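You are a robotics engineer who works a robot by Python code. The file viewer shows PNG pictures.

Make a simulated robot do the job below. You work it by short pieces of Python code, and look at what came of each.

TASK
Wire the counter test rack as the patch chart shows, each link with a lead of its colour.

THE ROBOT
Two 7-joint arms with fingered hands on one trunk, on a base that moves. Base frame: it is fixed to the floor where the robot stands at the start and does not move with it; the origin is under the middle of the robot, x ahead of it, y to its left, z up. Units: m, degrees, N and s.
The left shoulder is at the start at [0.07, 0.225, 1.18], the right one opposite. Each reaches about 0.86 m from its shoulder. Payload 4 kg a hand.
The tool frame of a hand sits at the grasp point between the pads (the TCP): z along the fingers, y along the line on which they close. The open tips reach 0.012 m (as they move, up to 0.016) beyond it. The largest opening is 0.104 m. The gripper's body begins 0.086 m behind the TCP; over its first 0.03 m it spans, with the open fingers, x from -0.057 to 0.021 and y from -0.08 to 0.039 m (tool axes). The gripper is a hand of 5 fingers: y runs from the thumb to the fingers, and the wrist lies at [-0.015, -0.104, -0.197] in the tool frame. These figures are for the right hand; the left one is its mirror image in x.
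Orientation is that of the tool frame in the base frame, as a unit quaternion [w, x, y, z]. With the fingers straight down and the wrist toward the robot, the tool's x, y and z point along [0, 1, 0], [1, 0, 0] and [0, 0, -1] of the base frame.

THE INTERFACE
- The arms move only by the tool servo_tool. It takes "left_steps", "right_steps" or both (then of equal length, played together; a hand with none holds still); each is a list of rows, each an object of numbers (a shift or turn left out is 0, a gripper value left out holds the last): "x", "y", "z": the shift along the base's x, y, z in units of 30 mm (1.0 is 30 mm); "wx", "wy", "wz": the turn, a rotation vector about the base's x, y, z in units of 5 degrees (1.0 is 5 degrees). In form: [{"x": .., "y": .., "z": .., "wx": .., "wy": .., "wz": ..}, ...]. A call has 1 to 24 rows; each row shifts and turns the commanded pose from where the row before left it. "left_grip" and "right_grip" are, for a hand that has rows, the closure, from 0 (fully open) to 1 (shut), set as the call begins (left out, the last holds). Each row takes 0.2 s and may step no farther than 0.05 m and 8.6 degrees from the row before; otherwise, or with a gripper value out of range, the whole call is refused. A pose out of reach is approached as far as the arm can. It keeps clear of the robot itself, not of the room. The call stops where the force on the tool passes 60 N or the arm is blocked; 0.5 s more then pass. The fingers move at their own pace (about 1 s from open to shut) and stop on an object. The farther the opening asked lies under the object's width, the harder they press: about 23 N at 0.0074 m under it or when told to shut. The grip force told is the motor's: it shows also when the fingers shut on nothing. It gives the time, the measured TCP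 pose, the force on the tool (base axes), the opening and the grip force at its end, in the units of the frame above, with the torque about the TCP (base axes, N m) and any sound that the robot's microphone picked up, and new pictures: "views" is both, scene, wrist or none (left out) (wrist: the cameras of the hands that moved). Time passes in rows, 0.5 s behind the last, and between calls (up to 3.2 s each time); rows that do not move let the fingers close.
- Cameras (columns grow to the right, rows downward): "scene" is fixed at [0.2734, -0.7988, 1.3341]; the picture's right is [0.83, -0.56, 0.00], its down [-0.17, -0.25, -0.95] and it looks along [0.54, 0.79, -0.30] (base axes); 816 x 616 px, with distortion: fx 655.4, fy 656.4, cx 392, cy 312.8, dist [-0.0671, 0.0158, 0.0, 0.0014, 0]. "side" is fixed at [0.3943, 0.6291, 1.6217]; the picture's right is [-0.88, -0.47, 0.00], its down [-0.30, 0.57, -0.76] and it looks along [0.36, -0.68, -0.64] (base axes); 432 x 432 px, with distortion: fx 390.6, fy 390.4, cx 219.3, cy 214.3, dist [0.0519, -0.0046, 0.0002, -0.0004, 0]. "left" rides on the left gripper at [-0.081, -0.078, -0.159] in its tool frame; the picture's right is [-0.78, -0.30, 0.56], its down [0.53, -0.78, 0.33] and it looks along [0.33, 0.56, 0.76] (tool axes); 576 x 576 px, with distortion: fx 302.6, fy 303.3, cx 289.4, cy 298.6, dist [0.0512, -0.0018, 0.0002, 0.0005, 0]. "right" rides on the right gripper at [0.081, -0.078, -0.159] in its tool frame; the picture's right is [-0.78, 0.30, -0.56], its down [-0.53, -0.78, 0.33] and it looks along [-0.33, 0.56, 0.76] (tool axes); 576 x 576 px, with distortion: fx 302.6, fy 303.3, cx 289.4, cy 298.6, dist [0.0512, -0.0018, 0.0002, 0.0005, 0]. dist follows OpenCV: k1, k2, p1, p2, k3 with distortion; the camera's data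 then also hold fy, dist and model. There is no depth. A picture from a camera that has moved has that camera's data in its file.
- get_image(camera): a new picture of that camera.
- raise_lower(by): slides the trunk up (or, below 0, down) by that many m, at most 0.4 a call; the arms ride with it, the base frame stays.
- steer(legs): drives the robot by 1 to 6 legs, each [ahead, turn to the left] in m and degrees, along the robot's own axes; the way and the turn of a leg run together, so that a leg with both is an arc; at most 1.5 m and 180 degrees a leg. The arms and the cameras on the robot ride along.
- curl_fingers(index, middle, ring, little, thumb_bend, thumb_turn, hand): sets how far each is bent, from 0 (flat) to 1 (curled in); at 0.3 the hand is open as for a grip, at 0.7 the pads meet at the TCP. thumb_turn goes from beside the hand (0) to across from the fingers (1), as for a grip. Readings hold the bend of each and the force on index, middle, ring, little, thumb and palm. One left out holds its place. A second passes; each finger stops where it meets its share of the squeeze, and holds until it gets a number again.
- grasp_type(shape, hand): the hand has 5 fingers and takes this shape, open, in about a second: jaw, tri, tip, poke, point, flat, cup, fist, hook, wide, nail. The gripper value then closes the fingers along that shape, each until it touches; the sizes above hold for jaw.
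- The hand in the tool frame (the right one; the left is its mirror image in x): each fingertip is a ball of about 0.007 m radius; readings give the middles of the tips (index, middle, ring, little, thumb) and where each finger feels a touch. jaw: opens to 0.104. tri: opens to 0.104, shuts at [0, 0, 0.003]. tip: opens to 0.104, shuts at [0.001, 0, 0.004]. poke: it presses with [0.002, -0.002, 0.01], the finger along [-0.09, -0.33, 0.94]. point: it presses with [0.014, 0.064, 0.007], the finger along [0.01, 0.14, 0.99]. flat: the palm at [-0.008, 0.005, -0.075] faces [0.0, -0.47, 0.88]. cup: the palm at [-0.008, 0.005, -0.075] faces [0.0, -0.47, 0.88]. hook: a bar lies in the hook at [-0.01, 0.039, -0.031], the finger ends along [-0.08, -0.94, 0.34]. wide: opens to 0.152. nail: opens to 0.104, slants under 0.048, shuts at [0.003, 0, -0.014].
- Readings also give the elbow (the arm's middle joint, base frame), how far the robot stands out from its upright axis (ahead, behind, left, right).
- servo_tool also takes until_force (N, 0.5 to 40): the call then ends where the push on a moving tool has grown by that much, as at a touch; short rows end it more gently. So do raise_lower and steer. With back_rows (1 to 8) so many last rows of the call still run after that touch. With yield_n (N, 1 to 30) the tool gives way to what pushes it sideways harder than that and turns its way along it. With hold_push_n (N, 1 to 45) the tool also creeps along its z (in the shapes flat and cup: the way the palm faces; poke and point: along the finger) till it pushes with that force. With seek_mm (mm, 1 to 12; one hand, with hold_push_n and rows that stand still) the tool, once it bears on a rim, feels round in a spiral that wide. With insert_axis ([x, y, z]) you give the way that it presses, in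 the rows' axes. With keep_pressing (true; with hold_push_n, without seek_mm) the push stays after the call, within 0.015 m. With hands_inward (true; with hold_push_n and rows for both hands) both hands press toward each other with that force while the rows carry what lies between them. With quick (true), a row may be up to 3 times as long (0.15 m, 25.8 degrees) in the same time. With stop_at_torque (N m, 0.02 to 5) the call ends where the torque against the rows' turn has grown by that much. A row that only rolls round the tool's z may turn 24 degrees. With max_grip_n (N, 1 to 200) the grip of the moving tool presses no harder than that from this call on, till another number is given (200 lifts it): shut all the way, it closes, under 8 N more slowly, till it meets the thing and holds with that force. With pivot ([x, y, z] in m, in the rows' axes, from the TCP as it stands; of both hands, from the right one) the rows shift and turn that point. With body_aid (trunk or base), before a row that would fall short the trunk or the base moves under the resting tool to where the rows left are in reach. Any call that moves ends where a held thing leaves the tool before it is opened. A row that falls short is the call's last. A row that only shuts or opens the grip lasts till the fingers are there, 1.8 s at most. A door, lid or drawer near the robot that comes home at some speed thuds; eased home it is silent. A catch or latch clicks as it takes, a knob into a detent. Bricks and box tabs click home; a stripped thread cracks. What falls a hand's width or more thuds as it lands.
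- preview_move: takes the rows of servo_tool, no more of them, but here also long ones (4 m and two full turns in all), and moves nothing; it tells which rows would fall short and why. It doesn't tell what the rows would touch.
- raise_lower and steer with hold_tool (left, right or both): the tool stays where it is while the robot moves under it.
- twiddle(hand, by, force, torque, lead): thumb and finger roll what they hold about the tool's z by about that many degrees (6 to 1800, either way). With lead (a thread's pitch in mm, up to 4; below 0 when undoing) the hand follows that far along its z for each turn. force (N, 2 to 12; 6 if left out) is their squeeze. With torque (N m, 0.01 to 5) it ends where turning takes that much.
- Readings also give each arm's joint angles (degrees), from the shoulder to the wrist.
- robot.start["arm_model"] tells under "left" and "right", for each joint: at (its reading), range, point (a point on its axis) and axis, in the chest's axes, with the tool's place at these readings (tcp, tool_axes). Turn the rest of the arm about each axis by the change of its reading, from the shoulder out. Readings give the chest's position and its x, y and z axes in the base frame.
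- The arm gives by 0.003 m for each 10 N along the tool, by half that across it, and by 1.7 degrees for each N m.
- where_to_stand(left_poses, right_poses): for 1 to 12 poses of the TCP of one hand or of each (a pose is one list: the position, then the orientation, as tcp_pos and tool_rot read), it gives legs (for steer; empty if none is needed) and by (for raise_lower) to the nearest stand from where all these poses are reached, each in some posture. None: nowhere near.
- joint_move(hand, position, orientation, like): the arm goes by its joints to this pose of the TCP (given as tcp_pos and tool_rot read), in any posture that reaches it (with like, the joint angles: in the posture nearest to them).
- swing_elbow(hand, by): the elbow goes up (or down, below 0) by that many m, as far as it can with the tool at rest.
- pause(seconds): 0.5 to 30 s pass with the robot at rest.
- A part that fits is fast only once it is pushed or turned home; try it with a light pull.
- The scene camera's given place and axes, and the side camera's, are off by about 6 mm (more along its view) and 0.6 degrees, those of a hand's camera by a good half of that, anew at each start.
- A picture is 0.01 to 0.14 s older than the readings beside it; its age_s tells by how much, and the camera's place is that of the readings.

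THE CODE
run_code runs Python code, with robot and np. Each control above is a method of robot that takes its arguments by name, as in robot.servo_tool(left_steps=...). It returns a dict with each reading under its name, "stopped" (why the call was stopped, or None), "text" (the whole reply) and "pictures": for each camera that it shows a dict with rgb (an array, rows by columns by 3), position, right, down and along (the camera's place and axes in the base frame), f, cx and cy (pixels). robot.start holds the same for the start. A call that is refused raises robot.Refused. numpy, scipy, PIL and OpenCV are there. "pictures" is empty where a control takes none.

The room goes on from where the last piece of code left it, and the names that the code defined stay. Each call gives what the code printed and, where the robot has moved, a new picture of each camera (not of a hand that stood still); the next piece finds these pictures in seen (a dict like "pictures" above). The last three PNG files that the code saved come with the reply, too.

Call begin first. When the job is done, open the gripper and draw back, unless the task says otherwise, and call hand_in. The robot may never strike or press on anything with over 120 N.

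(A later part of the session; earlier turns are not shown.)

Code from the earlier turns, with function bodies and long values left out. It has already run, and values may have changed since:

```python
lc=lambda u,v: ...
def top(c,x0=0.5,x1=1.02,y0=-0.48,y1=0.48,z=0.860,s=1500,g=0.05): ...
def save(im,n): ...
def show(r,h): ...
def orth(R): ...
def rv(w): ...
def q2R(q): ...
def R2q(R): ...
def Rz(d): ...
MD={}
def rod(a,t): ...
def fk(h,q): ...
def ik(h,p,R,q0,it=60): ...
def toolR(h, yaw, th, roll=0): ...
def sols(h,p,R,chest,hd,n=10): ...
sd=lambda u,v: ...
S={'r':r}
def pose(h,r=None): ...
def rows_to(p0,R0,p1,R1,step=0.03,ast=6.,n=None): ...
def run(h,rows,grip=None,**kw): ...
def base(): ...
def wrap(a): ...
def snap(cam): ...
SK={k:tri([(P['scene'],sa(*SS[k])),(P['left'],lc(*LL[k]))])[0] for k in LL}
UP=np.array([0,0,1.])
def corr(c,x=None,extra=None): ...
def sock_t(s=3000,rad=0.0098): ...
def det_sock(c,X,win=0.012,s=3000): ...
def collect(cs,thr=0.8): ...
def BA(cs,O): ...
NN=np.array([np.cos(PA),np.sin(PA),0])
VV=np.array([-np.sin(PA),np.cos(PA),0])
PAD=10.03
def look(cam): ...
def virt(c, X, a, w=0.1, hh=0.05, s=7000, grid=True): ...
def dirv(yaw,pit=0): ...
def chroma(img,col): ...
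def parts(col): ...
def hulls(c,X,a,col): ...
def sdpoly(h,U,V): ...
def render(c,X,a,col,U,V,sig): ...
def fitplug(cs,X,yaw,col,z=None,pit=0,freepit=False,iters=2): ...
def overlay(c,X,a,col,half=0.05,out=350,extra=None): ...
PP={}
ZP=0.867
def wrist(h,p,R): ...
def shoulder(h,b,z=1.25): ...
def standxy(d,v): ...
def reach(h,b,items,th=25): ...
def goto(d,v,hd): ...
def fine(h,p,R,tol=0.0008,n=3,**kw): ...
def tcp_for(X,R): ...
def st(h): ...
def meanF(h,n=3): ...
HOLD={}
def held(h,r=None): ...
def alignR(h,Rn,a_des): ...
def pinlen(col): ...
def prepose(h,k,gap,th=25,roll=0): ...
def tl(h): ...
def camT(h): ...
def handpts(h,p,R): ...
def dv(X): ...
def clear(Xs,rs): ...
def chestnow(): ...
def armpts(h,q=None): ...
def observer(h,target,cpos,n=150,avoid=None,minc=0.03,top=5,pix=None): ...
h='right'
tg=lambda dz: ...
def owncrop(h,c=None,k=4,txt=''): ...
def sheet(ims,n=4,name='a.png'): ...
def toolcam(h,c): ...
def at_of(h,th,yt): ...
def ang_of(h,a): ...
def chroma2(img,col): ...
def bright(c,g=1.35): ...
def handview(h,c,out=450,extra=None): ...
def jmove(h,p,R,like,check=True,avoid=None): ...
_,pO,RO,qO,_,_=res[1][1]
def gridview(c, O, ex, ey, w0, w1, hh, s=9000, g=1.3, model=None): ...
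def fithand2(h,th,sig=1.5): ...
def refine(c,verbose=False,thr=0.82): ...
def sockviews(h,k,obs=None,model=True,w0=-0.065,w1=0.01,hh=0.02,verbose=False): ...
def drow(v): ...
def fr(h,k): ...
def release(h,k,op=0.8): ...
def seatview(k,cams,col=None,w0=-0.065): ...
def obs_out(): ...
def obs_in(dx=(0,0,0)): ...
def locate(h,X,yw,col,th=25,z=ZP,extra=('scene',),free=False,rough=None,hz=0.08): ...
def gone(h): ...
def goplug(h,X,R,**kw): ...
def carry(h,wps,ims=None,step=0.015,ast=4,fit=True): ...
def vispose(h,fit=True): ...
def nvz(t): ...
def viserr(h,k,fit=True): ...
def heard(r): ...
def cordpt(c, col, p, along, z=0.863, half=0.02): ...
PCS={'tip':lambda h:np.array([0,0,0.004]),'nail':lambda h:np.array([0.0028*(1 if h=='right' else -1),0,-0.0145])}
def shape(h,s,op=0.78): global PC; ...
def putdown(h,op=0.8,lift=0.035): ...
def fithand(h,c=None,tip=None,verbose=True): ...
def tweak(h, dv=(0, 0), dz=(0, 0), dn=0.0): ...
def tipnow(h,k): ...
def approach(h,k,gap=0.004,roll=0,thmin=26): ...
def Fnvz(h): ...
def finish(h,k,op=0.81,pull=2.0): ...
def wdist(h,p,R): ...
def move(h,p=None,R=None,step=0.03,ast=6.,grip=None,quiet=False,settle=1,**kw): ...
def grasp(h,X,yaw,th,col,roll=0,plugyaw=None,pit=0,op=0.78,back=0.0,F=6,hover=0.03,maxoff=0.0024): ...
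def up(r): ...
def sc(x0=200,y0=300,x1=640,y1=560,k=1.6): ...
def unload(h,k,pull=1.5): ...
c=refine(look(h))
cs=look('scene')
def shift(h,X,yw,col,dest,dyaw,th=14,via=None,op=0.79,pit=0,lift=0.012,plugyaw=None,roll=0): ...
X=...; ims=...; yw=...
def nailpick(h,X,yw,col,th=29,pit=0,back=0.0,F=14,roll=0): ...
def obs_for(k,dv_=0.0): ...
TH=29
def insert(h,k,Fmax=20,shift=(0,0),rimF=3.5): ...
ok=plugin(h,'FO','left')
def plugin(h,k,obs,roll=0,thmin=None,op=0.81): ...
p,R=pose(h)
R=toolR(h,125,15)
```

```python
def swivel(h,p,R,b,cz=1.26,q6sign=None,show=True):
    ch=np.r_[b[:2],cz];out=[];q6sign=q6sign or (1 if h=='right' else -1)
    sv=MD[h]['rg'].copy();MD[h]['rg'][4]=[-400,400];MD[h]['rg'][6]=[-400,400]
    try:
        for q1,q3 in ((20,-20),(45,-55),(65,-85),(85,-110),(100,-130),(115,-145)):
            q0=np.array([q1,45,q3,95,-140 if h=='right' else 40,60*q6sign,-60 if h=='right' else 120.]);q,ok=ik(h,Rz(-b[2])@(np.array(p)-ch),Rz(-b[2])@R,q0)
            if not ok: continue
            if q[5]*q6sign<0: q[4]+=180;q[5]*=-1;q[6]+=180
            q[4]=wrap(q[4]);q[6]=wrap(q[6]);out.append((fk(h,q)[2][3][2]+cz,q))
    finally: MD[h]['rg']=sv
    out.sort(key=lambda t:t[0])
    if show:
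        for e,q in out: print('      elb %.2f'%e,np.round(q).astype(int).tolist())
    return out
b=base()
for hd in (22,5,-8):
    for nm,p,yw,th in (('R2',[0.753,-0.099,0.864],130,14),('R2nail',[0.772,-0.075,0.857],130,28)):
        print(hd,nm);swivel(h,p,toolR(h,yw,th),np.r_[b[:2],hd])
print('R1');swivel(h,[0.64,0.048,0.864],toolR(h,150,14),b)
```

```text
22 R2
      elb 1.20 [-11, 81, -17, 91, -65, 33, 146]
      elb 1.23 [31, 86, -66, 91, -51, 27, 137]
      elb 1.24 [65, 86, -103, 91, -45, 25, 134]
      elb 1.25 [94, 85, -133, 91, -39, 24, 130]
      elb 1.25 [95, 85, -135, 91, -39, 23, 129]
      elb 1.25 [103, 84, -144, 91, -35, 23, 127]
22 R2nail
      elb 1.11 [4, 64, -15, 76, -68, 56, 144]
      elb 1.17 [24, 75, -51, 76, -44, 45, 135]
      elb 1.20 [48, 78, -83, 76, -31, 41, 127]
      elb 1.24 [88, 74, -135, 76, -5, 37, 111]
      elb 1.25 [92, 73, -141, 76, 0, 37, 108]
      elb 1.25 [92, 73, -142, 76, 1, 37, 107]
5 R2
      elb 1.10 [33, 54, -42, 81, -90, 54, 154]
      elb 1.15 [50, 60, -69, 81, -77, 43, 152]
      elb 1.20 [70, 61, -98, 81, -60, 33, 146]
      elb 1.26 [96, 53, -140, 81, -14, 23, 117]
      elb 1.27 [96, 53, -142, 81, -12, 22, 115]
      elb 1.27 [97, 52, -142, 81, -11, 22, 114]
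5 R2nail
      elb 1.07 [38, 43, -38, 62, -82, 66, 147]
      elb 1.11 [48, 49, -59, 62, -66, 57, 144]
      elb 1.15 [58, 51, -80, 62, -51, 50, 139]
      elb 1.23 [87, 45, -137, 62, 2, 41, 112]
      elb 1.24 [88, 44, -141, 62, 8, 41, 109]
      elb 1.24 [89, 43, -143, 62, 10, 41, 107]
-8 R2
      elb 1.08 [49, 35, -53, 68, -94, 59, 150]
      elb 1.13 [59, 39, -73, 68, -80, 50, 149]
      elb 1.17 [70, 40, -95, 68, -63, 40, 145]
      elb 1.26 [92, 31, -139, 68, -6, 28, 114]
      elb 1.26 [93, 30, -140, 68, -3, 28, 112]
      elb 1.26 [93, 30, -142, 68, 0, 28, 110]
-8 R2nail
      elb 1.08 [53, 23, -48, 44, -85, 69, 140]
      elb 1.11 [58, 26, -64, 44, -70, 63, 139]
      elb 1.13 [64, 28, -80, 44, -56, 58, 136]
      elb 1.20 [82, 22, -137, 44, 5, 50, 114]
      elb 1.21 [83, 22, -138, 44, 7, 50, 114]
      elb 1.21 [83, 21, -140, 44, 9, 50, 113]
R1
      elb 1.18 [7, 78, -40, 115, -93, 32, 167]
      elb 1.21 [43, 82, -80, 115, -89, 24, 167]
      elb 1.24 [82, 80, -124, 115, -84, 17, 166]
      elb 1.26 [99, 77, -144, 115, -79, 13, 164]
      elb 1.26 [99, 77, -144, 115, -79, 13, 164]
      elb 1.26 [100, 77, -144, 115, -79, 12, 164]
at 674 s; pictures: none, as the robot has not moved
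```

```python
b=base()
for k,roll in (('SB',0),('SB',25),('HVB',0),('HVB',25),('FB',0),('AOB',30),('CIB',30)):
    R=toolR(h,PAD,27,roll);o=swivel(h,SK[k]-NN*0.018-R@PCS['nail'](h),R,b,q6sign=-1,show=False)
    print(k,roll,' | '.join('%.2f %s'%(e,np.round(q[[1,4,5,6]]).astype(int).tolist()) for e,q in o[:5]))
for p,yw in (([0.78,0.0,1.0],100),([0.78,0.1,1.0],70),([0.8,0.1,1.0],40)):
    R=toolR(h,yw,27);o=swivel(h,p,R,b,q6sign=-1,show=False)
    print(p,yw,' | '.join('%.2f %s'%(e,np.round(q[[1,4,5,6]]).astype(int).tolist()) for e,q in o[:5]))
```

```text
SB 0 1.00 [-2, -44, -104, 99] | 1.15 [36, 29, -111, 151] | 1.15 [36, 30, -111, 152] | 1.24 [36, 52, -99, 166] | 1.27 [34, 59, -94, 169]
SB 25 1.01 [16, -1, -110, 119] | 1.20 [48, 54, -87, 162] | 1.21 [49, 55, -86, 163] | 1.27 [47, 66, -75, 170] | 1.30 [44, 70, -69, 172]
HVB 0 1.04 [-16, -48, -99, 123] | 1.04 [-21, -58, -95, 119] | 1.10 [5, 12, -108, 151] | 1.13 [8, 29, -105, 159] | 1.16 [8, 44, -101, 165]
HVB 25 1.02 [-20, -39, -91, 114] | 1.11 [20, 35, -94, 164] | 1.15 [22, 46, -88, 171] | 1.17 [22, 51, -85, 173] | 1.19 [22, 55, -82, 176]
FB 0 1.03 [-20, -62, -98, 101] | 1.17 [22, 36, -112, 159] | 1.19 [23, 42, -109, 162] | 1.21 [23, 47, -107, 164] | 1.24 [21, 57, -101, 169]
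AOB 30 1.05 [44, 31, -87, 127] | 1.15 [61, 50, -72, 144] | 1.17 [63, 53, -69, 147] | 1.25 [62, 65, -56, 156] | 1.29 [57, 71, -47, 161]
CIB 30 1.20 [73, 67, -56, 127] | 1.20 [73, 67, -56, 127] | 1.20 [73, 67, -56, 128] | 1.23 [73, 73, -50, 130] | 1.33 [124, 103, -26, 131]
[0.78, 0.0, 1.0] 100 1.25 [91, 77, -31, 49] | 1.25 [91, 77, -31, 49] | 1.25 [91, 77, -31, 49] | 1.26 [91, 77, -30, 49] | 1.38 [116, 45, -3, 98]
[0.78, 0.1, 1.0] 70 1.10 [58, 27, -79, 98] | 1.16 [67, 30, -73, 108] | 1.23 [71, 32, -67, 120] | 1.31 [64, 32, -58, 136] | 1.32 [62, 32, -56, 139]
[0.8, 0.1, 1.0] 40 1.01 [30, -2, -109, 100] | 1.13 [52, 23, -103, 131] | 1.13 [52, 23, -103, 131] | 1.23 [57, 36, -93, 148] | 1.30 [52, 43, -84, 159]
at 674 s; pictures: none, as the robot has not moved
```

```python
move(h,[0.72,-0.10,1.10],toolR(h,95,5))
p,R=pose(h);q=np.array(S['r']['right_joint angles']);like=q.copy();like[4]+=180;like[5]*=-1;like[6]+=180
r=jmove(h,p,R,like,avoid=armpts('left'))
if r is not None:
    R=toolR(h,125,15);move(h,tcp_for([0.77,-0.15,0.97],R),R)
    c=refine(look(h));cs=look('scene');ims=[]
    for k,g in (('R2a',(0.753,-0.099)),('R2b',(0.772,-0.075))):
        X,yw,pt,e=fitplug([c,cs],[*g,ZP],130,'red',z=ZP);PP[k]=(X,yw,'red');print(k,X,yw,e);ims.append(overlay(c,X,dirv(yw),'red',half=0.07,out=400))
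    sheet(ims,2);save(top(c,x0=0.58,x1=0.93,y0=-0.25,y1=0.1,s=1900,z=0.865),'b.png')
```

```text
right at [ 0.7205 -0.0993  1.0994] err 1.0mm 0.2deg F [-0.1, -0.4, 0.3] q [122, 107, -109, 129, -110, 74, -137] elb z 1.21
jmove ik True [ 122.  107. -109.  129.   69.  -74.   43.] clear 0.147 other 0.447
right [0.7215, -0.0991, 1.099] [121.1, 106.9, -107.4, 129.1, 70.1, -74.4, 42.8]
right at [ 0.7691 -0.1512  0.9758] err 2.5mm 0.4deg F [0.0, 0.3, 0.3] q [120, 101, -132, 93, 114, -49, -27] elb z 1.22
R2a [ 0.755  -0.0965  0.8681] 127.165301919431 0.20514988625712383
R2b [ 0.7721 -0.0803  0.8659] 126.19663276192831 0.22887183498808594
at 684 s; pictures: scene, right, side, a.png, b.png
```

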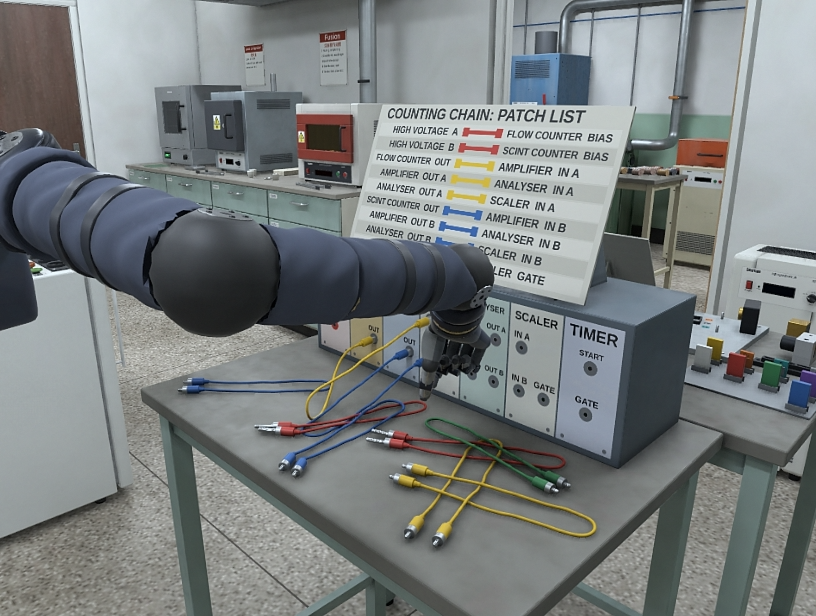

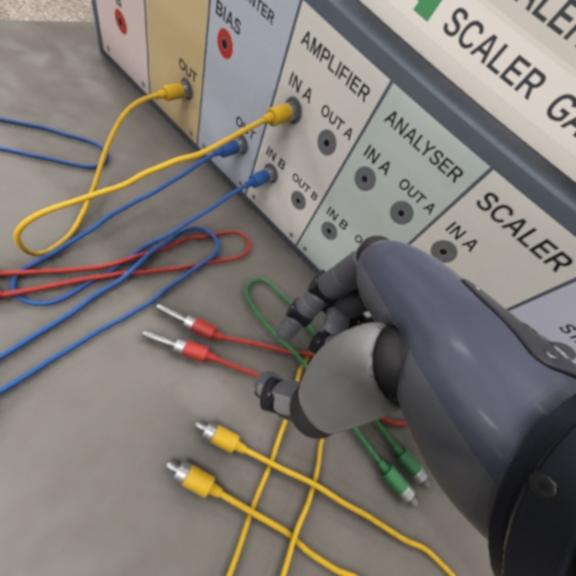

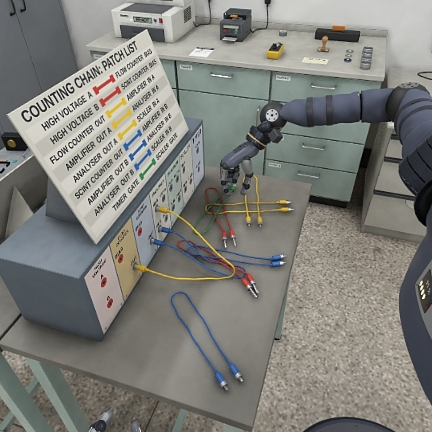

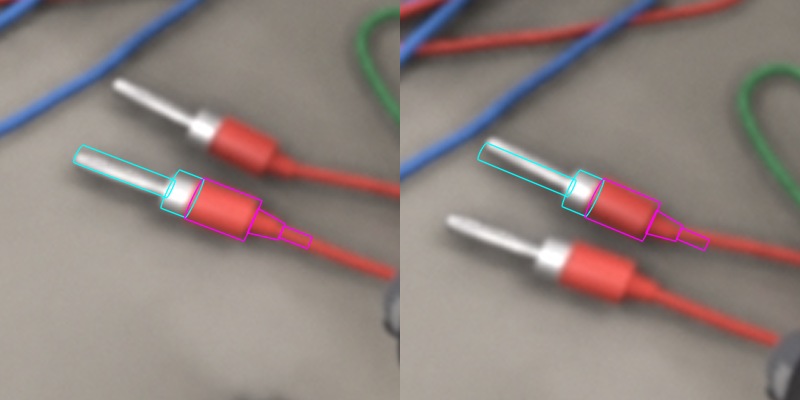

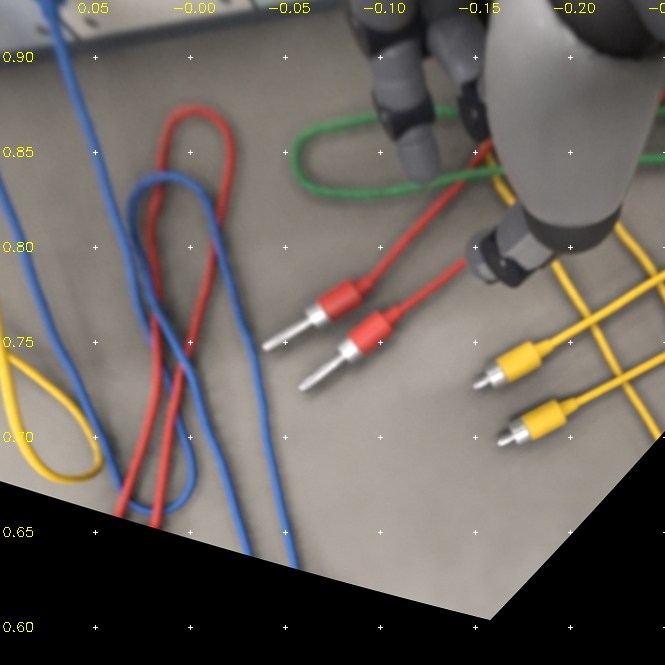

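```python
def spread(h,Xa,Xb,yaw,dist,th=12,along=0.0,op=0.72):
    # sweep plug a away from its neighbour b with the fingertip that is on b's side
    shape(h,'tip');R=toolR(h,yaw,th);a=dirv(yaw);Xa=np.array(Xa);Xb=np.array(Xb)
    u=Xa-Xb;u-=a*(u@a);u[2]=0;sep=np.linalg.norm(u);u/=sep;G=Xa-u*sep/2+a*along
    f=0 if R[:,1]@u<0 else 4
    run(h,[{}]*2,grip=op,max_grip_n=6);ft=np.array(S['r'][h+'_fingertips'][f]);ft[0]=0;ft[2]=0.0035
    T=lambda z,s=0:np.r_[G[:2],z]+u*s-R@ft
    move(h,T(0.91),R,quiet=True);fine(h,T(0.91),R,n=1);r=move(h,T(0.884),R,quiet=True,step=0.008,until_force=3);fine(h,T(0.884),R,n=2)
    r=run(h,[{'z':-0.0015/0.03}]*9,until_force=2);p,Rr=pose(h);z=(p+Rr@ft)[2];print('finger',f,'sep %.1f touch z %.4f'%(sep*1e3,z))
    n=max(0,int(round((z-0.8695)/0.001)));rows=[drow(u*0.001)]+[drow(u*0.0012-UP*0.001)]*n;rest=dist+(0.014-sep/2)-0.001-0.0012*n
    m=int(np.ceil(rest/0.005));r=run(h,rows+[drow(u*rest/m)]*m+[{}],until_force=6);tl(h)
    run(h,[drow(-u*0.002+UP*0.004)]+[drow(UP*0.012)]*3);return Xa+u*dist
Xn=spread(h,PP['R2a'][0],PP['R2b'][0],127,0.045)
R=toolR(h,125,15);move(h,tcp_for([0.76,-0.15,0.97],R),R,quiet=True,grip=0.78)
c=refine(look(h));save(top(c,x0=0.58,x1=0.93,y0=-0.25,y1=0.1,s=1900,z=0.865),'b.png')
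```

```text
finger 0 sep 23.4 touch z 0.8689
t 693.7 gap 27.8 gF 0.1 ff [0.0, 0.1, 0.1, 0.1, 0.4] F [0.1, -0.1, 0.2] tips [-0.4, 20.3, 3.9] [0.0, -20.0, 3.7] touch ['--', [-5.9, -22.2, 11.0]]
at 697 s; pictures: scene, right, side, b.png
```

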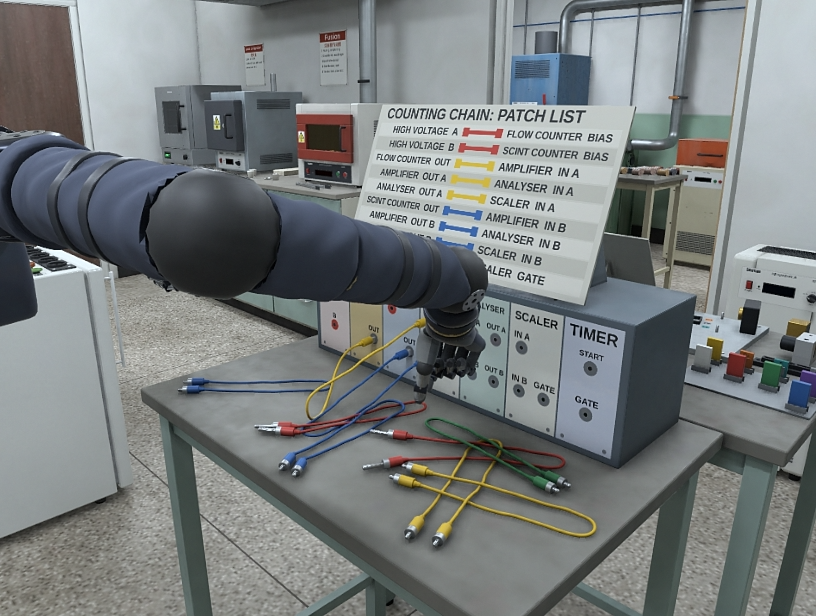

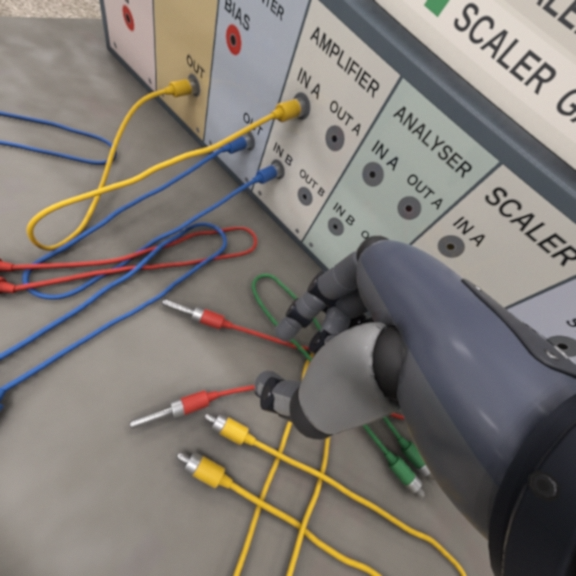

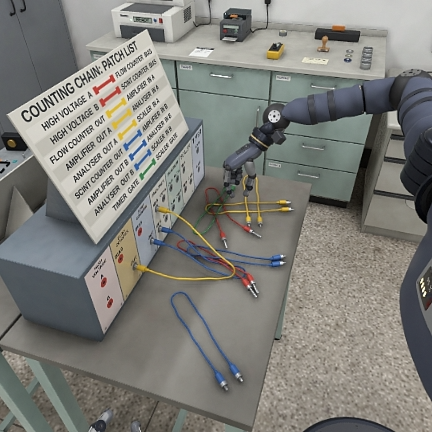

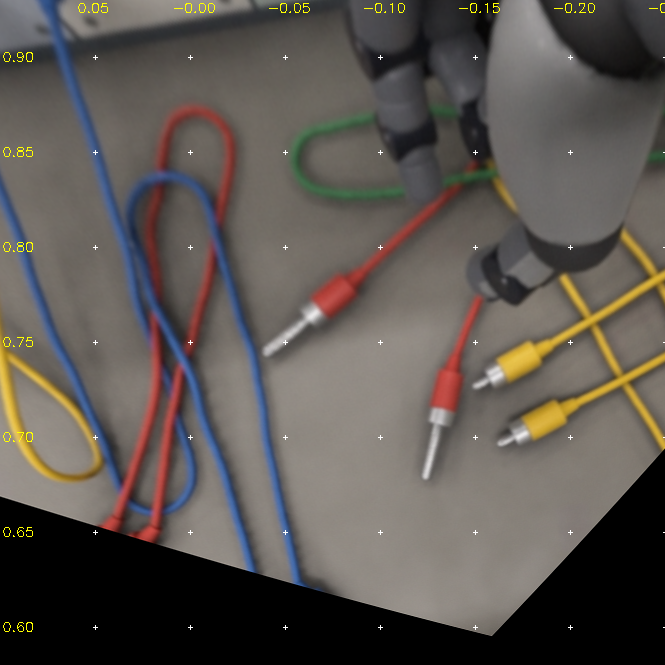

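```python
def nailpick(h,X,yw,col,th=29,pit=0,back=0.0,F=22,roll=0):
    shape(h,'nail')
    if not grasp(h,X,yw,th,col,pit=pit,back=back,roll=roll): return False
    if not carry(h,[(np.array(X)+UP*0.015,toolR(h,yw,th,roll))],step=0.006,fit=False): return False
    run(h,[{}]*3,grip=1.0,max_grip_n=F if HOLD[h]['off']>0 else 13);tl(h);return not gone(h)
cs=look('scene');X,yw,pt,e=fitplug([c,cs],[0.775,-0.076,ZP],128,'red',z=ZP);print(X,yw,e)
TH=27;ims=[];im2=[]
ok=nailpick(h,X,yw,'red',TH)
if ok:
    for Xw,y_ in (([0.755,-0.04,0.93],120),([0.75,0.03,0.99],95),([0.76,0.10,1.01],55),(SK['SB']-NN*0.08,PAD)):
        ok=carry(h,[(Xw,toolR(h,y_,TH))],ims,step=0.012,fit=False);im2.append(sc())
        if not ok: break
if ims: sheet(ims)
if ok:
    obs_for('SB');tl(h);sheet(sockviews(h,'SB','left',w0=-0.09,verbose=True),1,'b.png')
```

```text
[ 0.7741 -0.077   0.867 ] 130.66547790556487 0.10288393604112347
pinch-aim mm [-0.3  0.8  1.1]
t 707.4 gap 23.8 gF 0.1 ff [0.0, 0.0, 0.0, 0.0, 3.7] F [-0.36, 1.09, 3.18] tips [3.4, 18.7, -13.6] [2.8, -19.4, -14.0] touch ['--', [-1.0, -21.4, -7.0]]
t 709.1 gap 9.3 gF 6.4 ff [7.1, 0.1, 0.0, 0.0, 7.6] F [-0.09, 0.09, 3.65] tips [3.9, 11.1, -13.9] [3.3, -12.6, -16.7] touch [[3.2, 6.9, -13.0], [1.8, -8.8, -14.0]]
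th 27.0 off 0.7
   at [ 0.774 -0.077  0.881] F [ 0.1 -0.6  0.2] gF 2.9 gap 0.0084 q [66, 80, -102, 80, 154, -38, -55]
t 710.9 gap 7.7 gF 9.8 ff [8.3, 0.0, 0.0, 0.0, 8.3] F [0.0, 0.04, -0.21] tips [3.8, 9.3, -14.8] [1.8, -13.4, -15.5] touch [[3.9, 5.6, -13.6], [1.8, -8.1, -14.4]]
   at [ 0.752 -0.04   0.931] F [ 0.7 -0.3 -0.6] gF 10.0 gap 0.0077 q [72, 89, -103, 100, 129, -26, -21]
   at [0.751 0.03  0.989] F [ 1.4  0.1 -0.2] gF 9.8 gap 0.0077 q [76, 89, -98, 122, 49, -32, 81]
   at [0.761 0.1   1.011] F [ 0.3  0.  -0.1] gF 10.0 gap 0.0074 q [78, 64, -96, 129, 30, -85, 138]
   at [0.812 0.105 0.993] F [-0.2 -1.  -0.8] gF 10.2 gap 0.0067 q [75, 42, -89, 102, 44, -113, 168]
t 732.2 gap 6.7 gF 10.2 ff [9.4, 0.1, 0.1, 0.0, 8.4] F [-0.3, -1.2, -0.4] tips [3.4, 10.1, -13.1] [3.3, -13.6, -15.8] touch [[3.0, 5.1, -10.7], [3.8, -8.4, -12.9]]
refine right ['SB', 'AOA', 'NIA'] [ 1.8 -0.2 -0.9] [ 0.05 -0.01  0.06] before 2.53 after 0.05
refine left ['FB', 'SB', 'NOB', 'CIB', 'CG'] [0.4 0.4 1.4] [-0.    0.01 -0.08] before 2.42 after 0.21
model tip n,v,z mm [-31.8  -0.9  -2.7] yaw -0.4 pitch -0.2
at 732 s; pictures: scene, right, left, side, a.png, b.png
```

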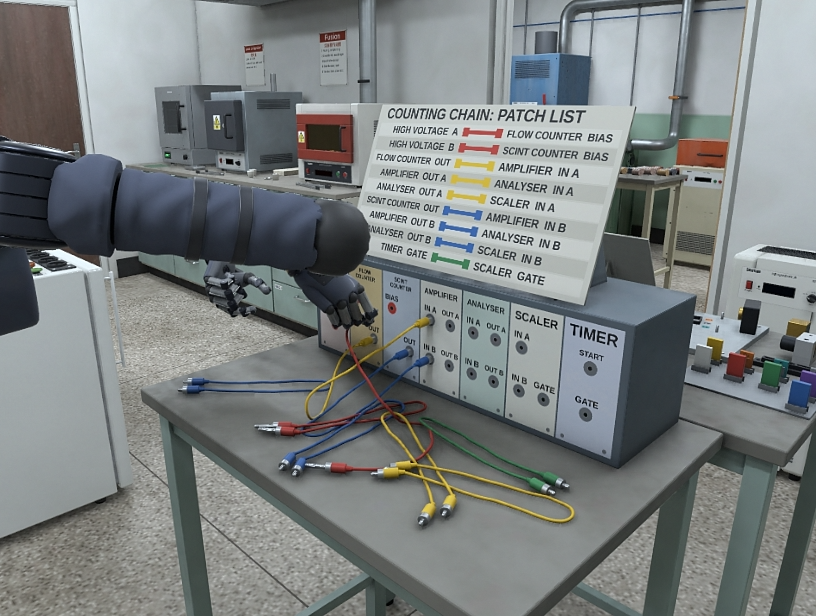

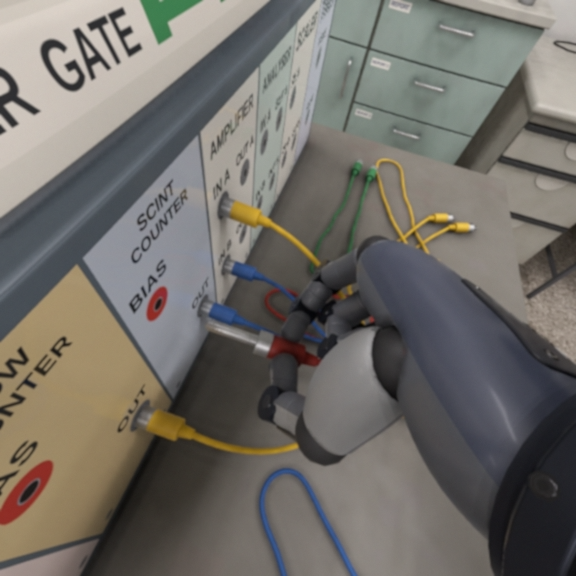

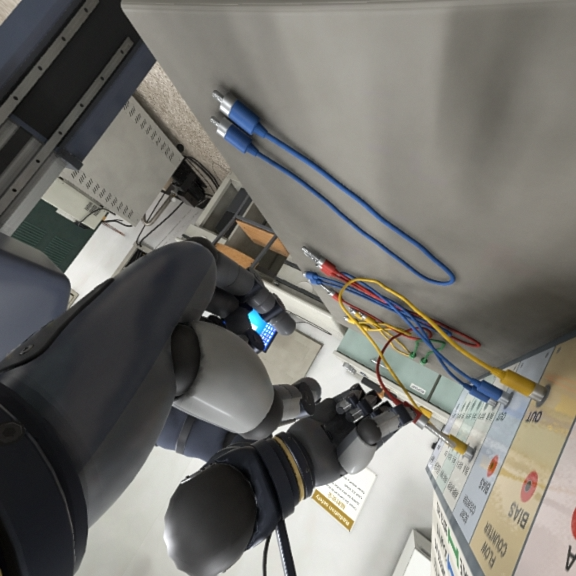

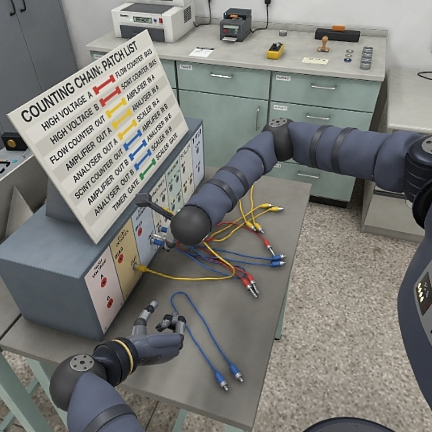

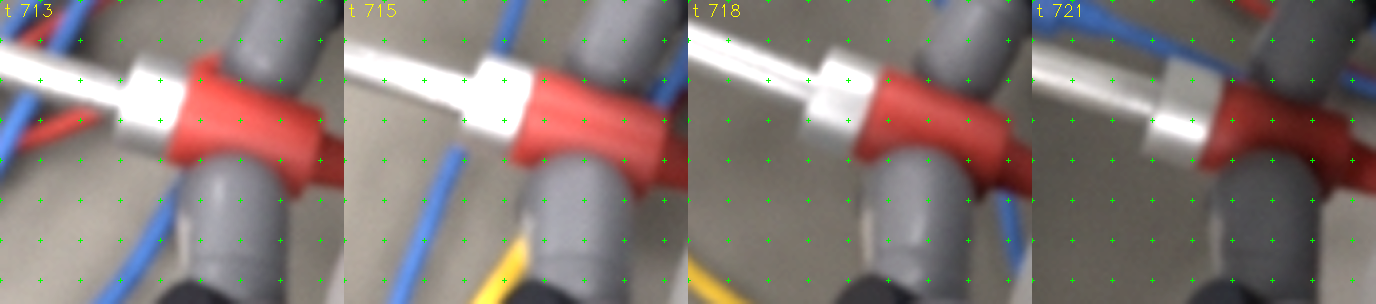

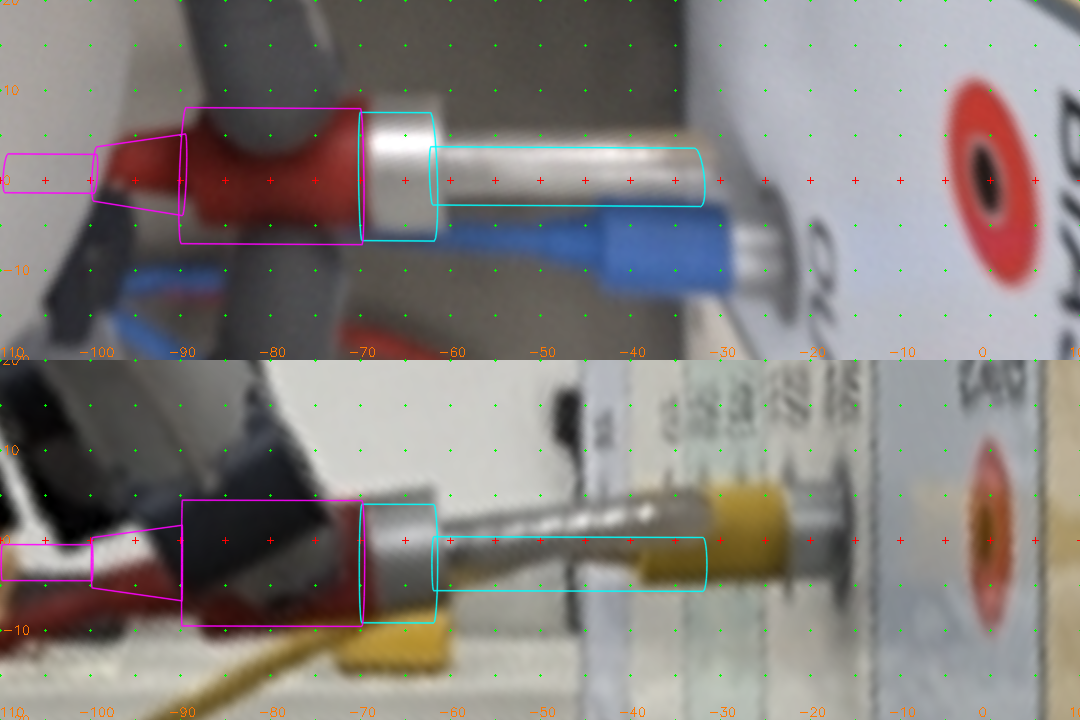

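```python
tweak(h,dv=(1.0,1.4),dz=(5.1,-3.1),dn=0.3)
pp,Rp=prepose(h,'SB',0.03,HOLD[h]['th0'],20);move(h,pp,Rp,step=0.006,ast=3)
approach(h,'SB',roll=20,thmin=20);tl(h);print(S['r']['right_joint angles']);sheet(sockviews(h,'SB','left',verbose=True),1)
```

```text
now th 19.6 yt -3.1 off 2.0 y -1.8
right at [0.8188 0.108  0.9819] err 2.4mm 0.3deg F [0.6, -1.0, -1.5] q [72, 49, -78, 101, 57, -101, 163] elb z 1.19
t 738.1 gap 6.7 gF 9.5 ff [9.4, 0.0, 0.0, 0.1, 8.6] F [-0.32, -0.56, -0.13] tips [3.4, 10.1, -13.1] [3.3, -13.6, -15.8] touch [[3.1, 5.0, -11.5], [3.7, -7.8, -11.6]]
[73.2, 47.1, -78.6, 96.0, 56.0, -99.3, 160.7]
refine right ['FB', 'SB', 'AOA', 'NIA'] [ 0.   0.9 -0.6] [0.07 0.01 0.03] before 2.59 after 0.31
refine left ['FB', 'SB', 'NOB', 'CIB', 'CG', 'TG'] [-0.   0.6  1. ] [ 0.04 -0.02  0.  ] before 2.26 after 1.31
model tip n,v,z mm [-4.6  1.7 -0.6] yaw -0.1 pitch 0.9
at 738 s; pictures: scene, right, side, a.png
```

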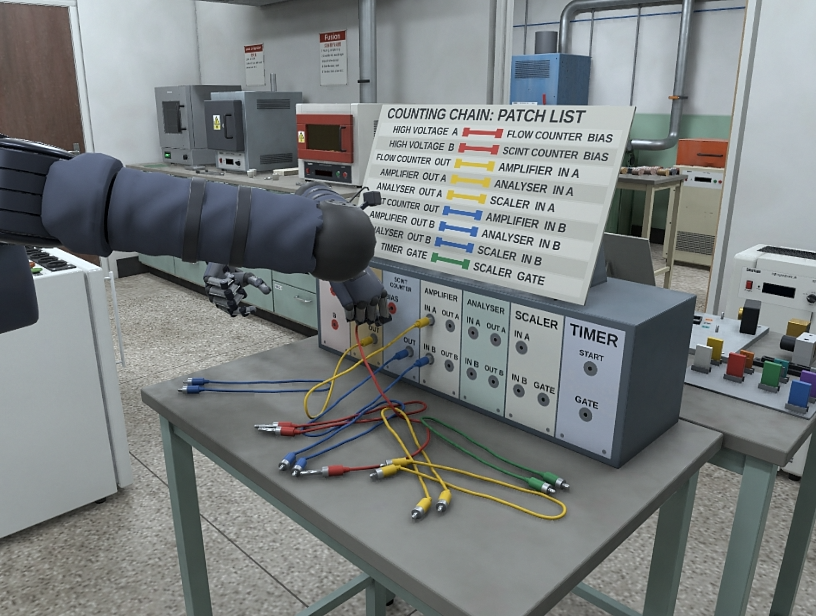

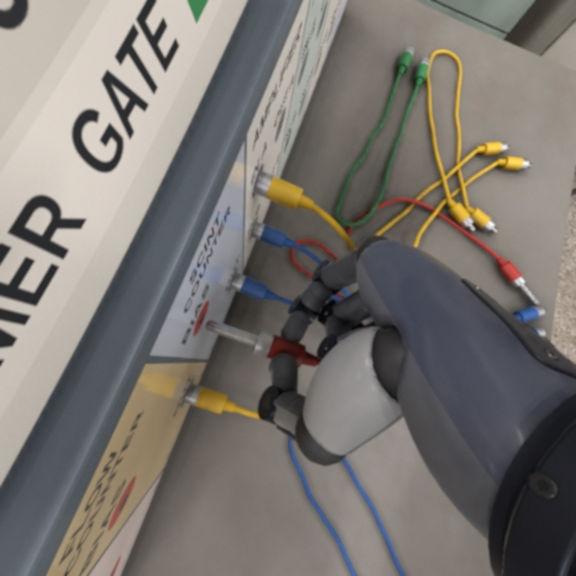

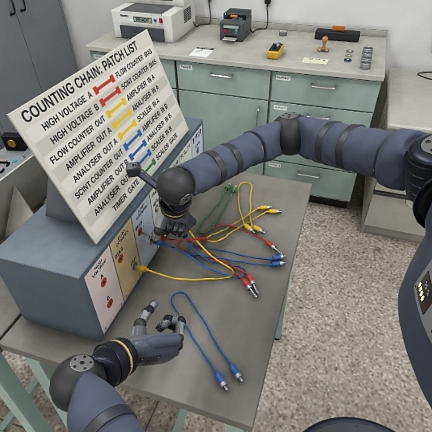

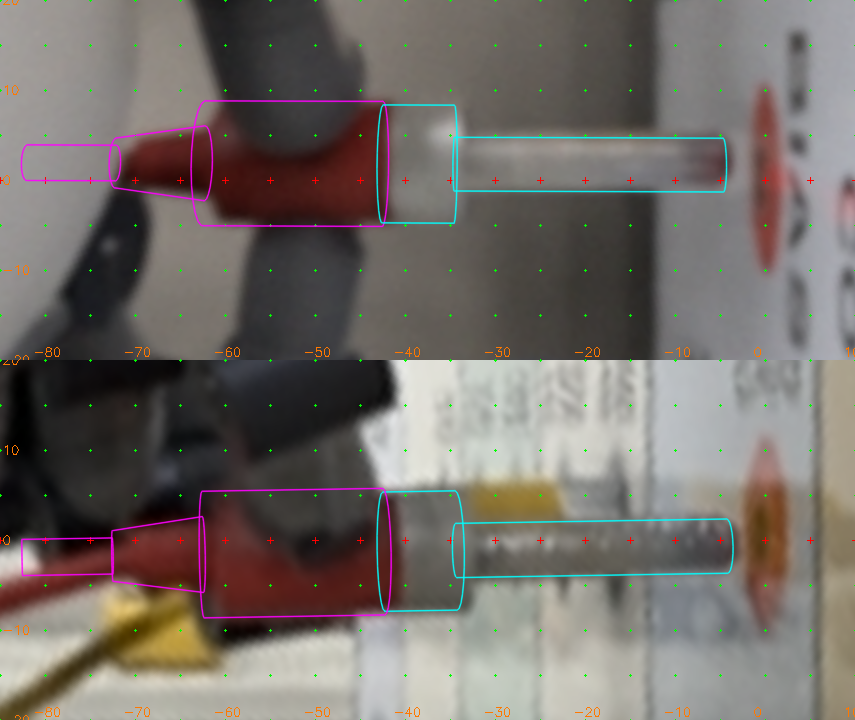

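```python
print(tipnow(h,'SB')[0]*1e3)
tweak(h,dv=(0.5,0.3),dz=(-0.2,-0.3),dn=0.4)
run(h,[drow(-VV*0.0017+UP*0.0009),{},{}]);print(tipnow(h,'SB')[0]*1e3)
ok=insert(h,'SB');tl(h)
if ok:
    finish(h,'SB');sheet(seatview('SB',['right','left']),2)
else: sheet(sockviews(h,'SB','left'),1)
```

```text
[-4.8401  0.5053  0.0531]
now th 19.6 yt -3.3 off 2.4 y -2.0
[-3.8742  0.1776  0.553 ]
   >> heard: snap
-3.9(0.2,0.6)/-0.0 -2.2(1.3,-0.5)/-0.2 -1.5(-0.8,0.6)/0.2 0.0(0.4,0.4)/0.0 1.2(0.5,0.5)/0.3 2.4(0.1,-0.8)/1.0 4.0(-0.7,0.9)/0.5 6.2(0.3,-0.2)/0.7 8.8(-0.2,0.5)/1.6 12.0(-0.5,1.2)/5.3 14.3(-0.1,-0.1)/5.6 16.2(-0.5,0.7)/3.8 18.9(-1.8,1.2)/5.3 19.2(0.3,0.8)/6.6 18.7(0.4,1.1)/8.8 22.7(-0.6,1.3)/11.8 23.0(0.0,1.6)/12.2 27.6(0.8,0.2)/10.2 28.9(0.3,1.4)/10.4 [30.8/9.6] [31.3/10.2]
snap True F [-10.2   0.5   2.4]
t 760.3 gap 6.9 gF 22.6 ff [21.8, 0.1, 0.0, 0.0, 21.8] F [-10.17, -1.27, 2.35] tips [5.0, 8.4, -13.2] [3.0, -13.0, -16.8] touch [[4.1, 4.9, -10.3], [5.1, -7.5, -10.9]]
tip n,v,z [30.1  0.7  1.6] F n,v,z [2.3 0.8 2.8] gF 22.8 gap 0.006
t 766.3 gap 19.6 gF 0.1 ff [0.0, 0.0, 0.0, 0.0, 0.0] F [0.07, 0.18, 0.93] tips [2.9, 17.1, -12.8] [3.1, -17.7, -15.1] touch ['--', '--']
at 769 s; pictures: scene, right, side, a.png
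```

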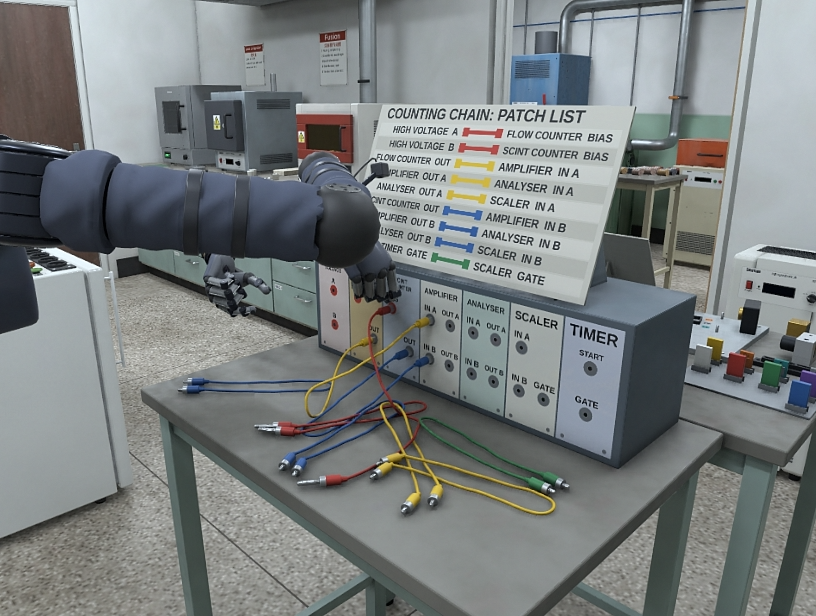

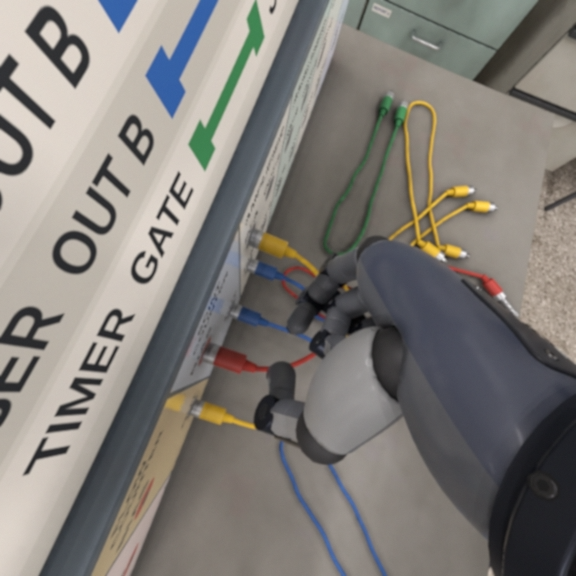

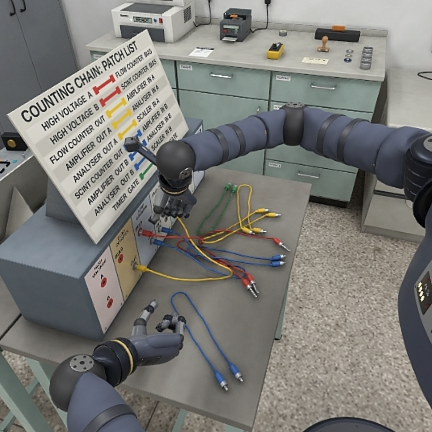

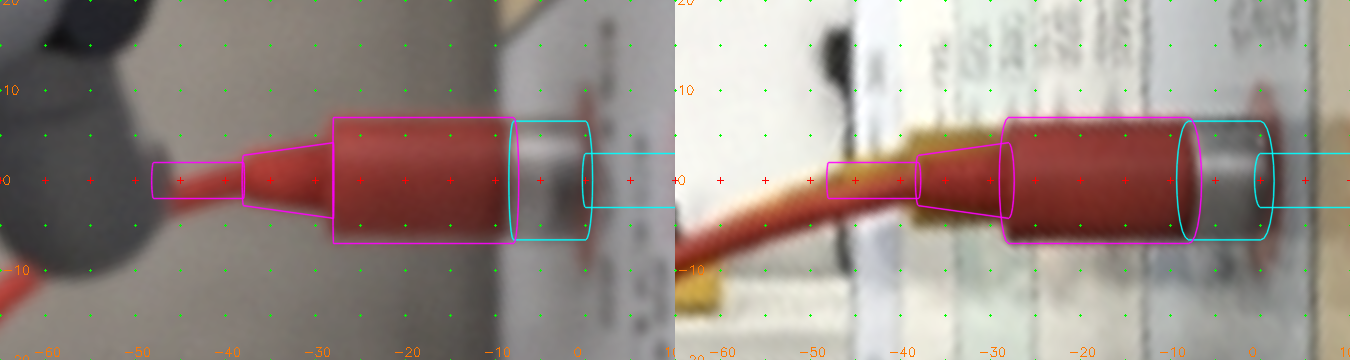

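```python
print(pose('right')); print(pose('left'))
```

```text
(array([0.8464, 0.0976, 1.0294]), array([[ 0.9495,  0.1138,  0.2923],
       [ 0.0027, -0.9348,  0.3551],
       [ 0.3137, -0.3364, -0.8879]]))
(array([0.7082, 0.2842, 1.001 ]), array([[-0.4994, -0.7653,  0.4061],
       [-0.3122, -0.2783, -0.9083],
       [ 0.8082, -0.5804, -0.0999]]))
at 769 s; pictures: none, as the robot has not moved
```

```python
obs_out()
```

```text
at 771 s; pictures: scene, left, side
```

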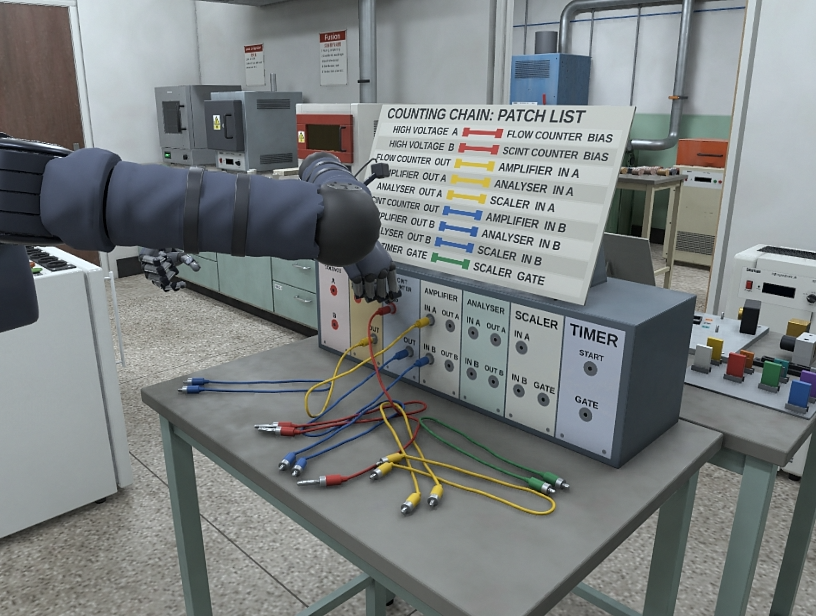

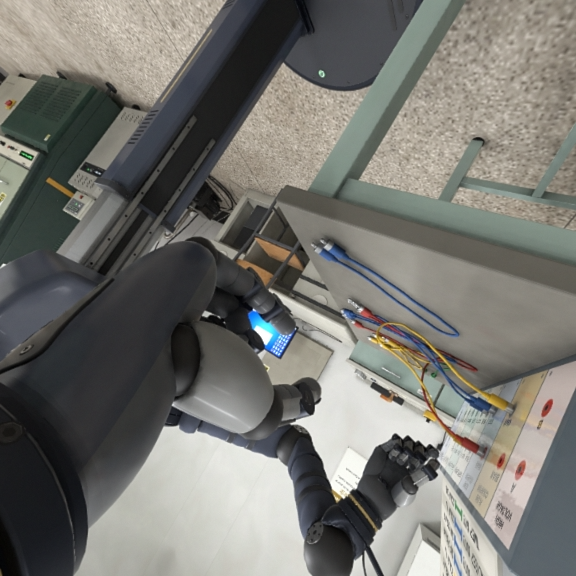

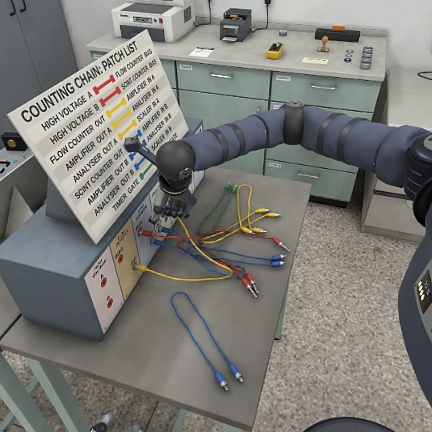

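```python
h='right'
R=toolR(h,60,25)
move(h,[0.77,0.05,1.05],R,until_force=10) if False else move(h,[0.77,0.05,1.05],R)
R=toolR(h,100,25)
move(h,[0.72,-0.12,1.03],R)
c=refine(look(h));s=look('scene')
sheet([top(c,0.55,0.95,-0.38,0.14,z=0.865,s=1700)],1,'a.png');save(top(s,0.55,0.95,-0.38,0.14,z=0.865,s=1700),'b.png')
save(sc(230,370,600,540,2.8),'c.png')
```

```text
right at [0.7713 0.0501 1.0486] err 1.9mm 0.2deg F [0.1, 0.4, 0.0] q [74, 77, -80, 131, 40, -80, 120] elb z 1.24
right at [ 0.7203 -0.1214  1.0318] err 2.3mm 0.4deg F [-0.1, 0.3, -0.4] q [75, 113, -91, 116, 106, -33, 14] elb z 1.29
at 776 s; pictures: scene, right, side, a.png, b.png, c.png
```

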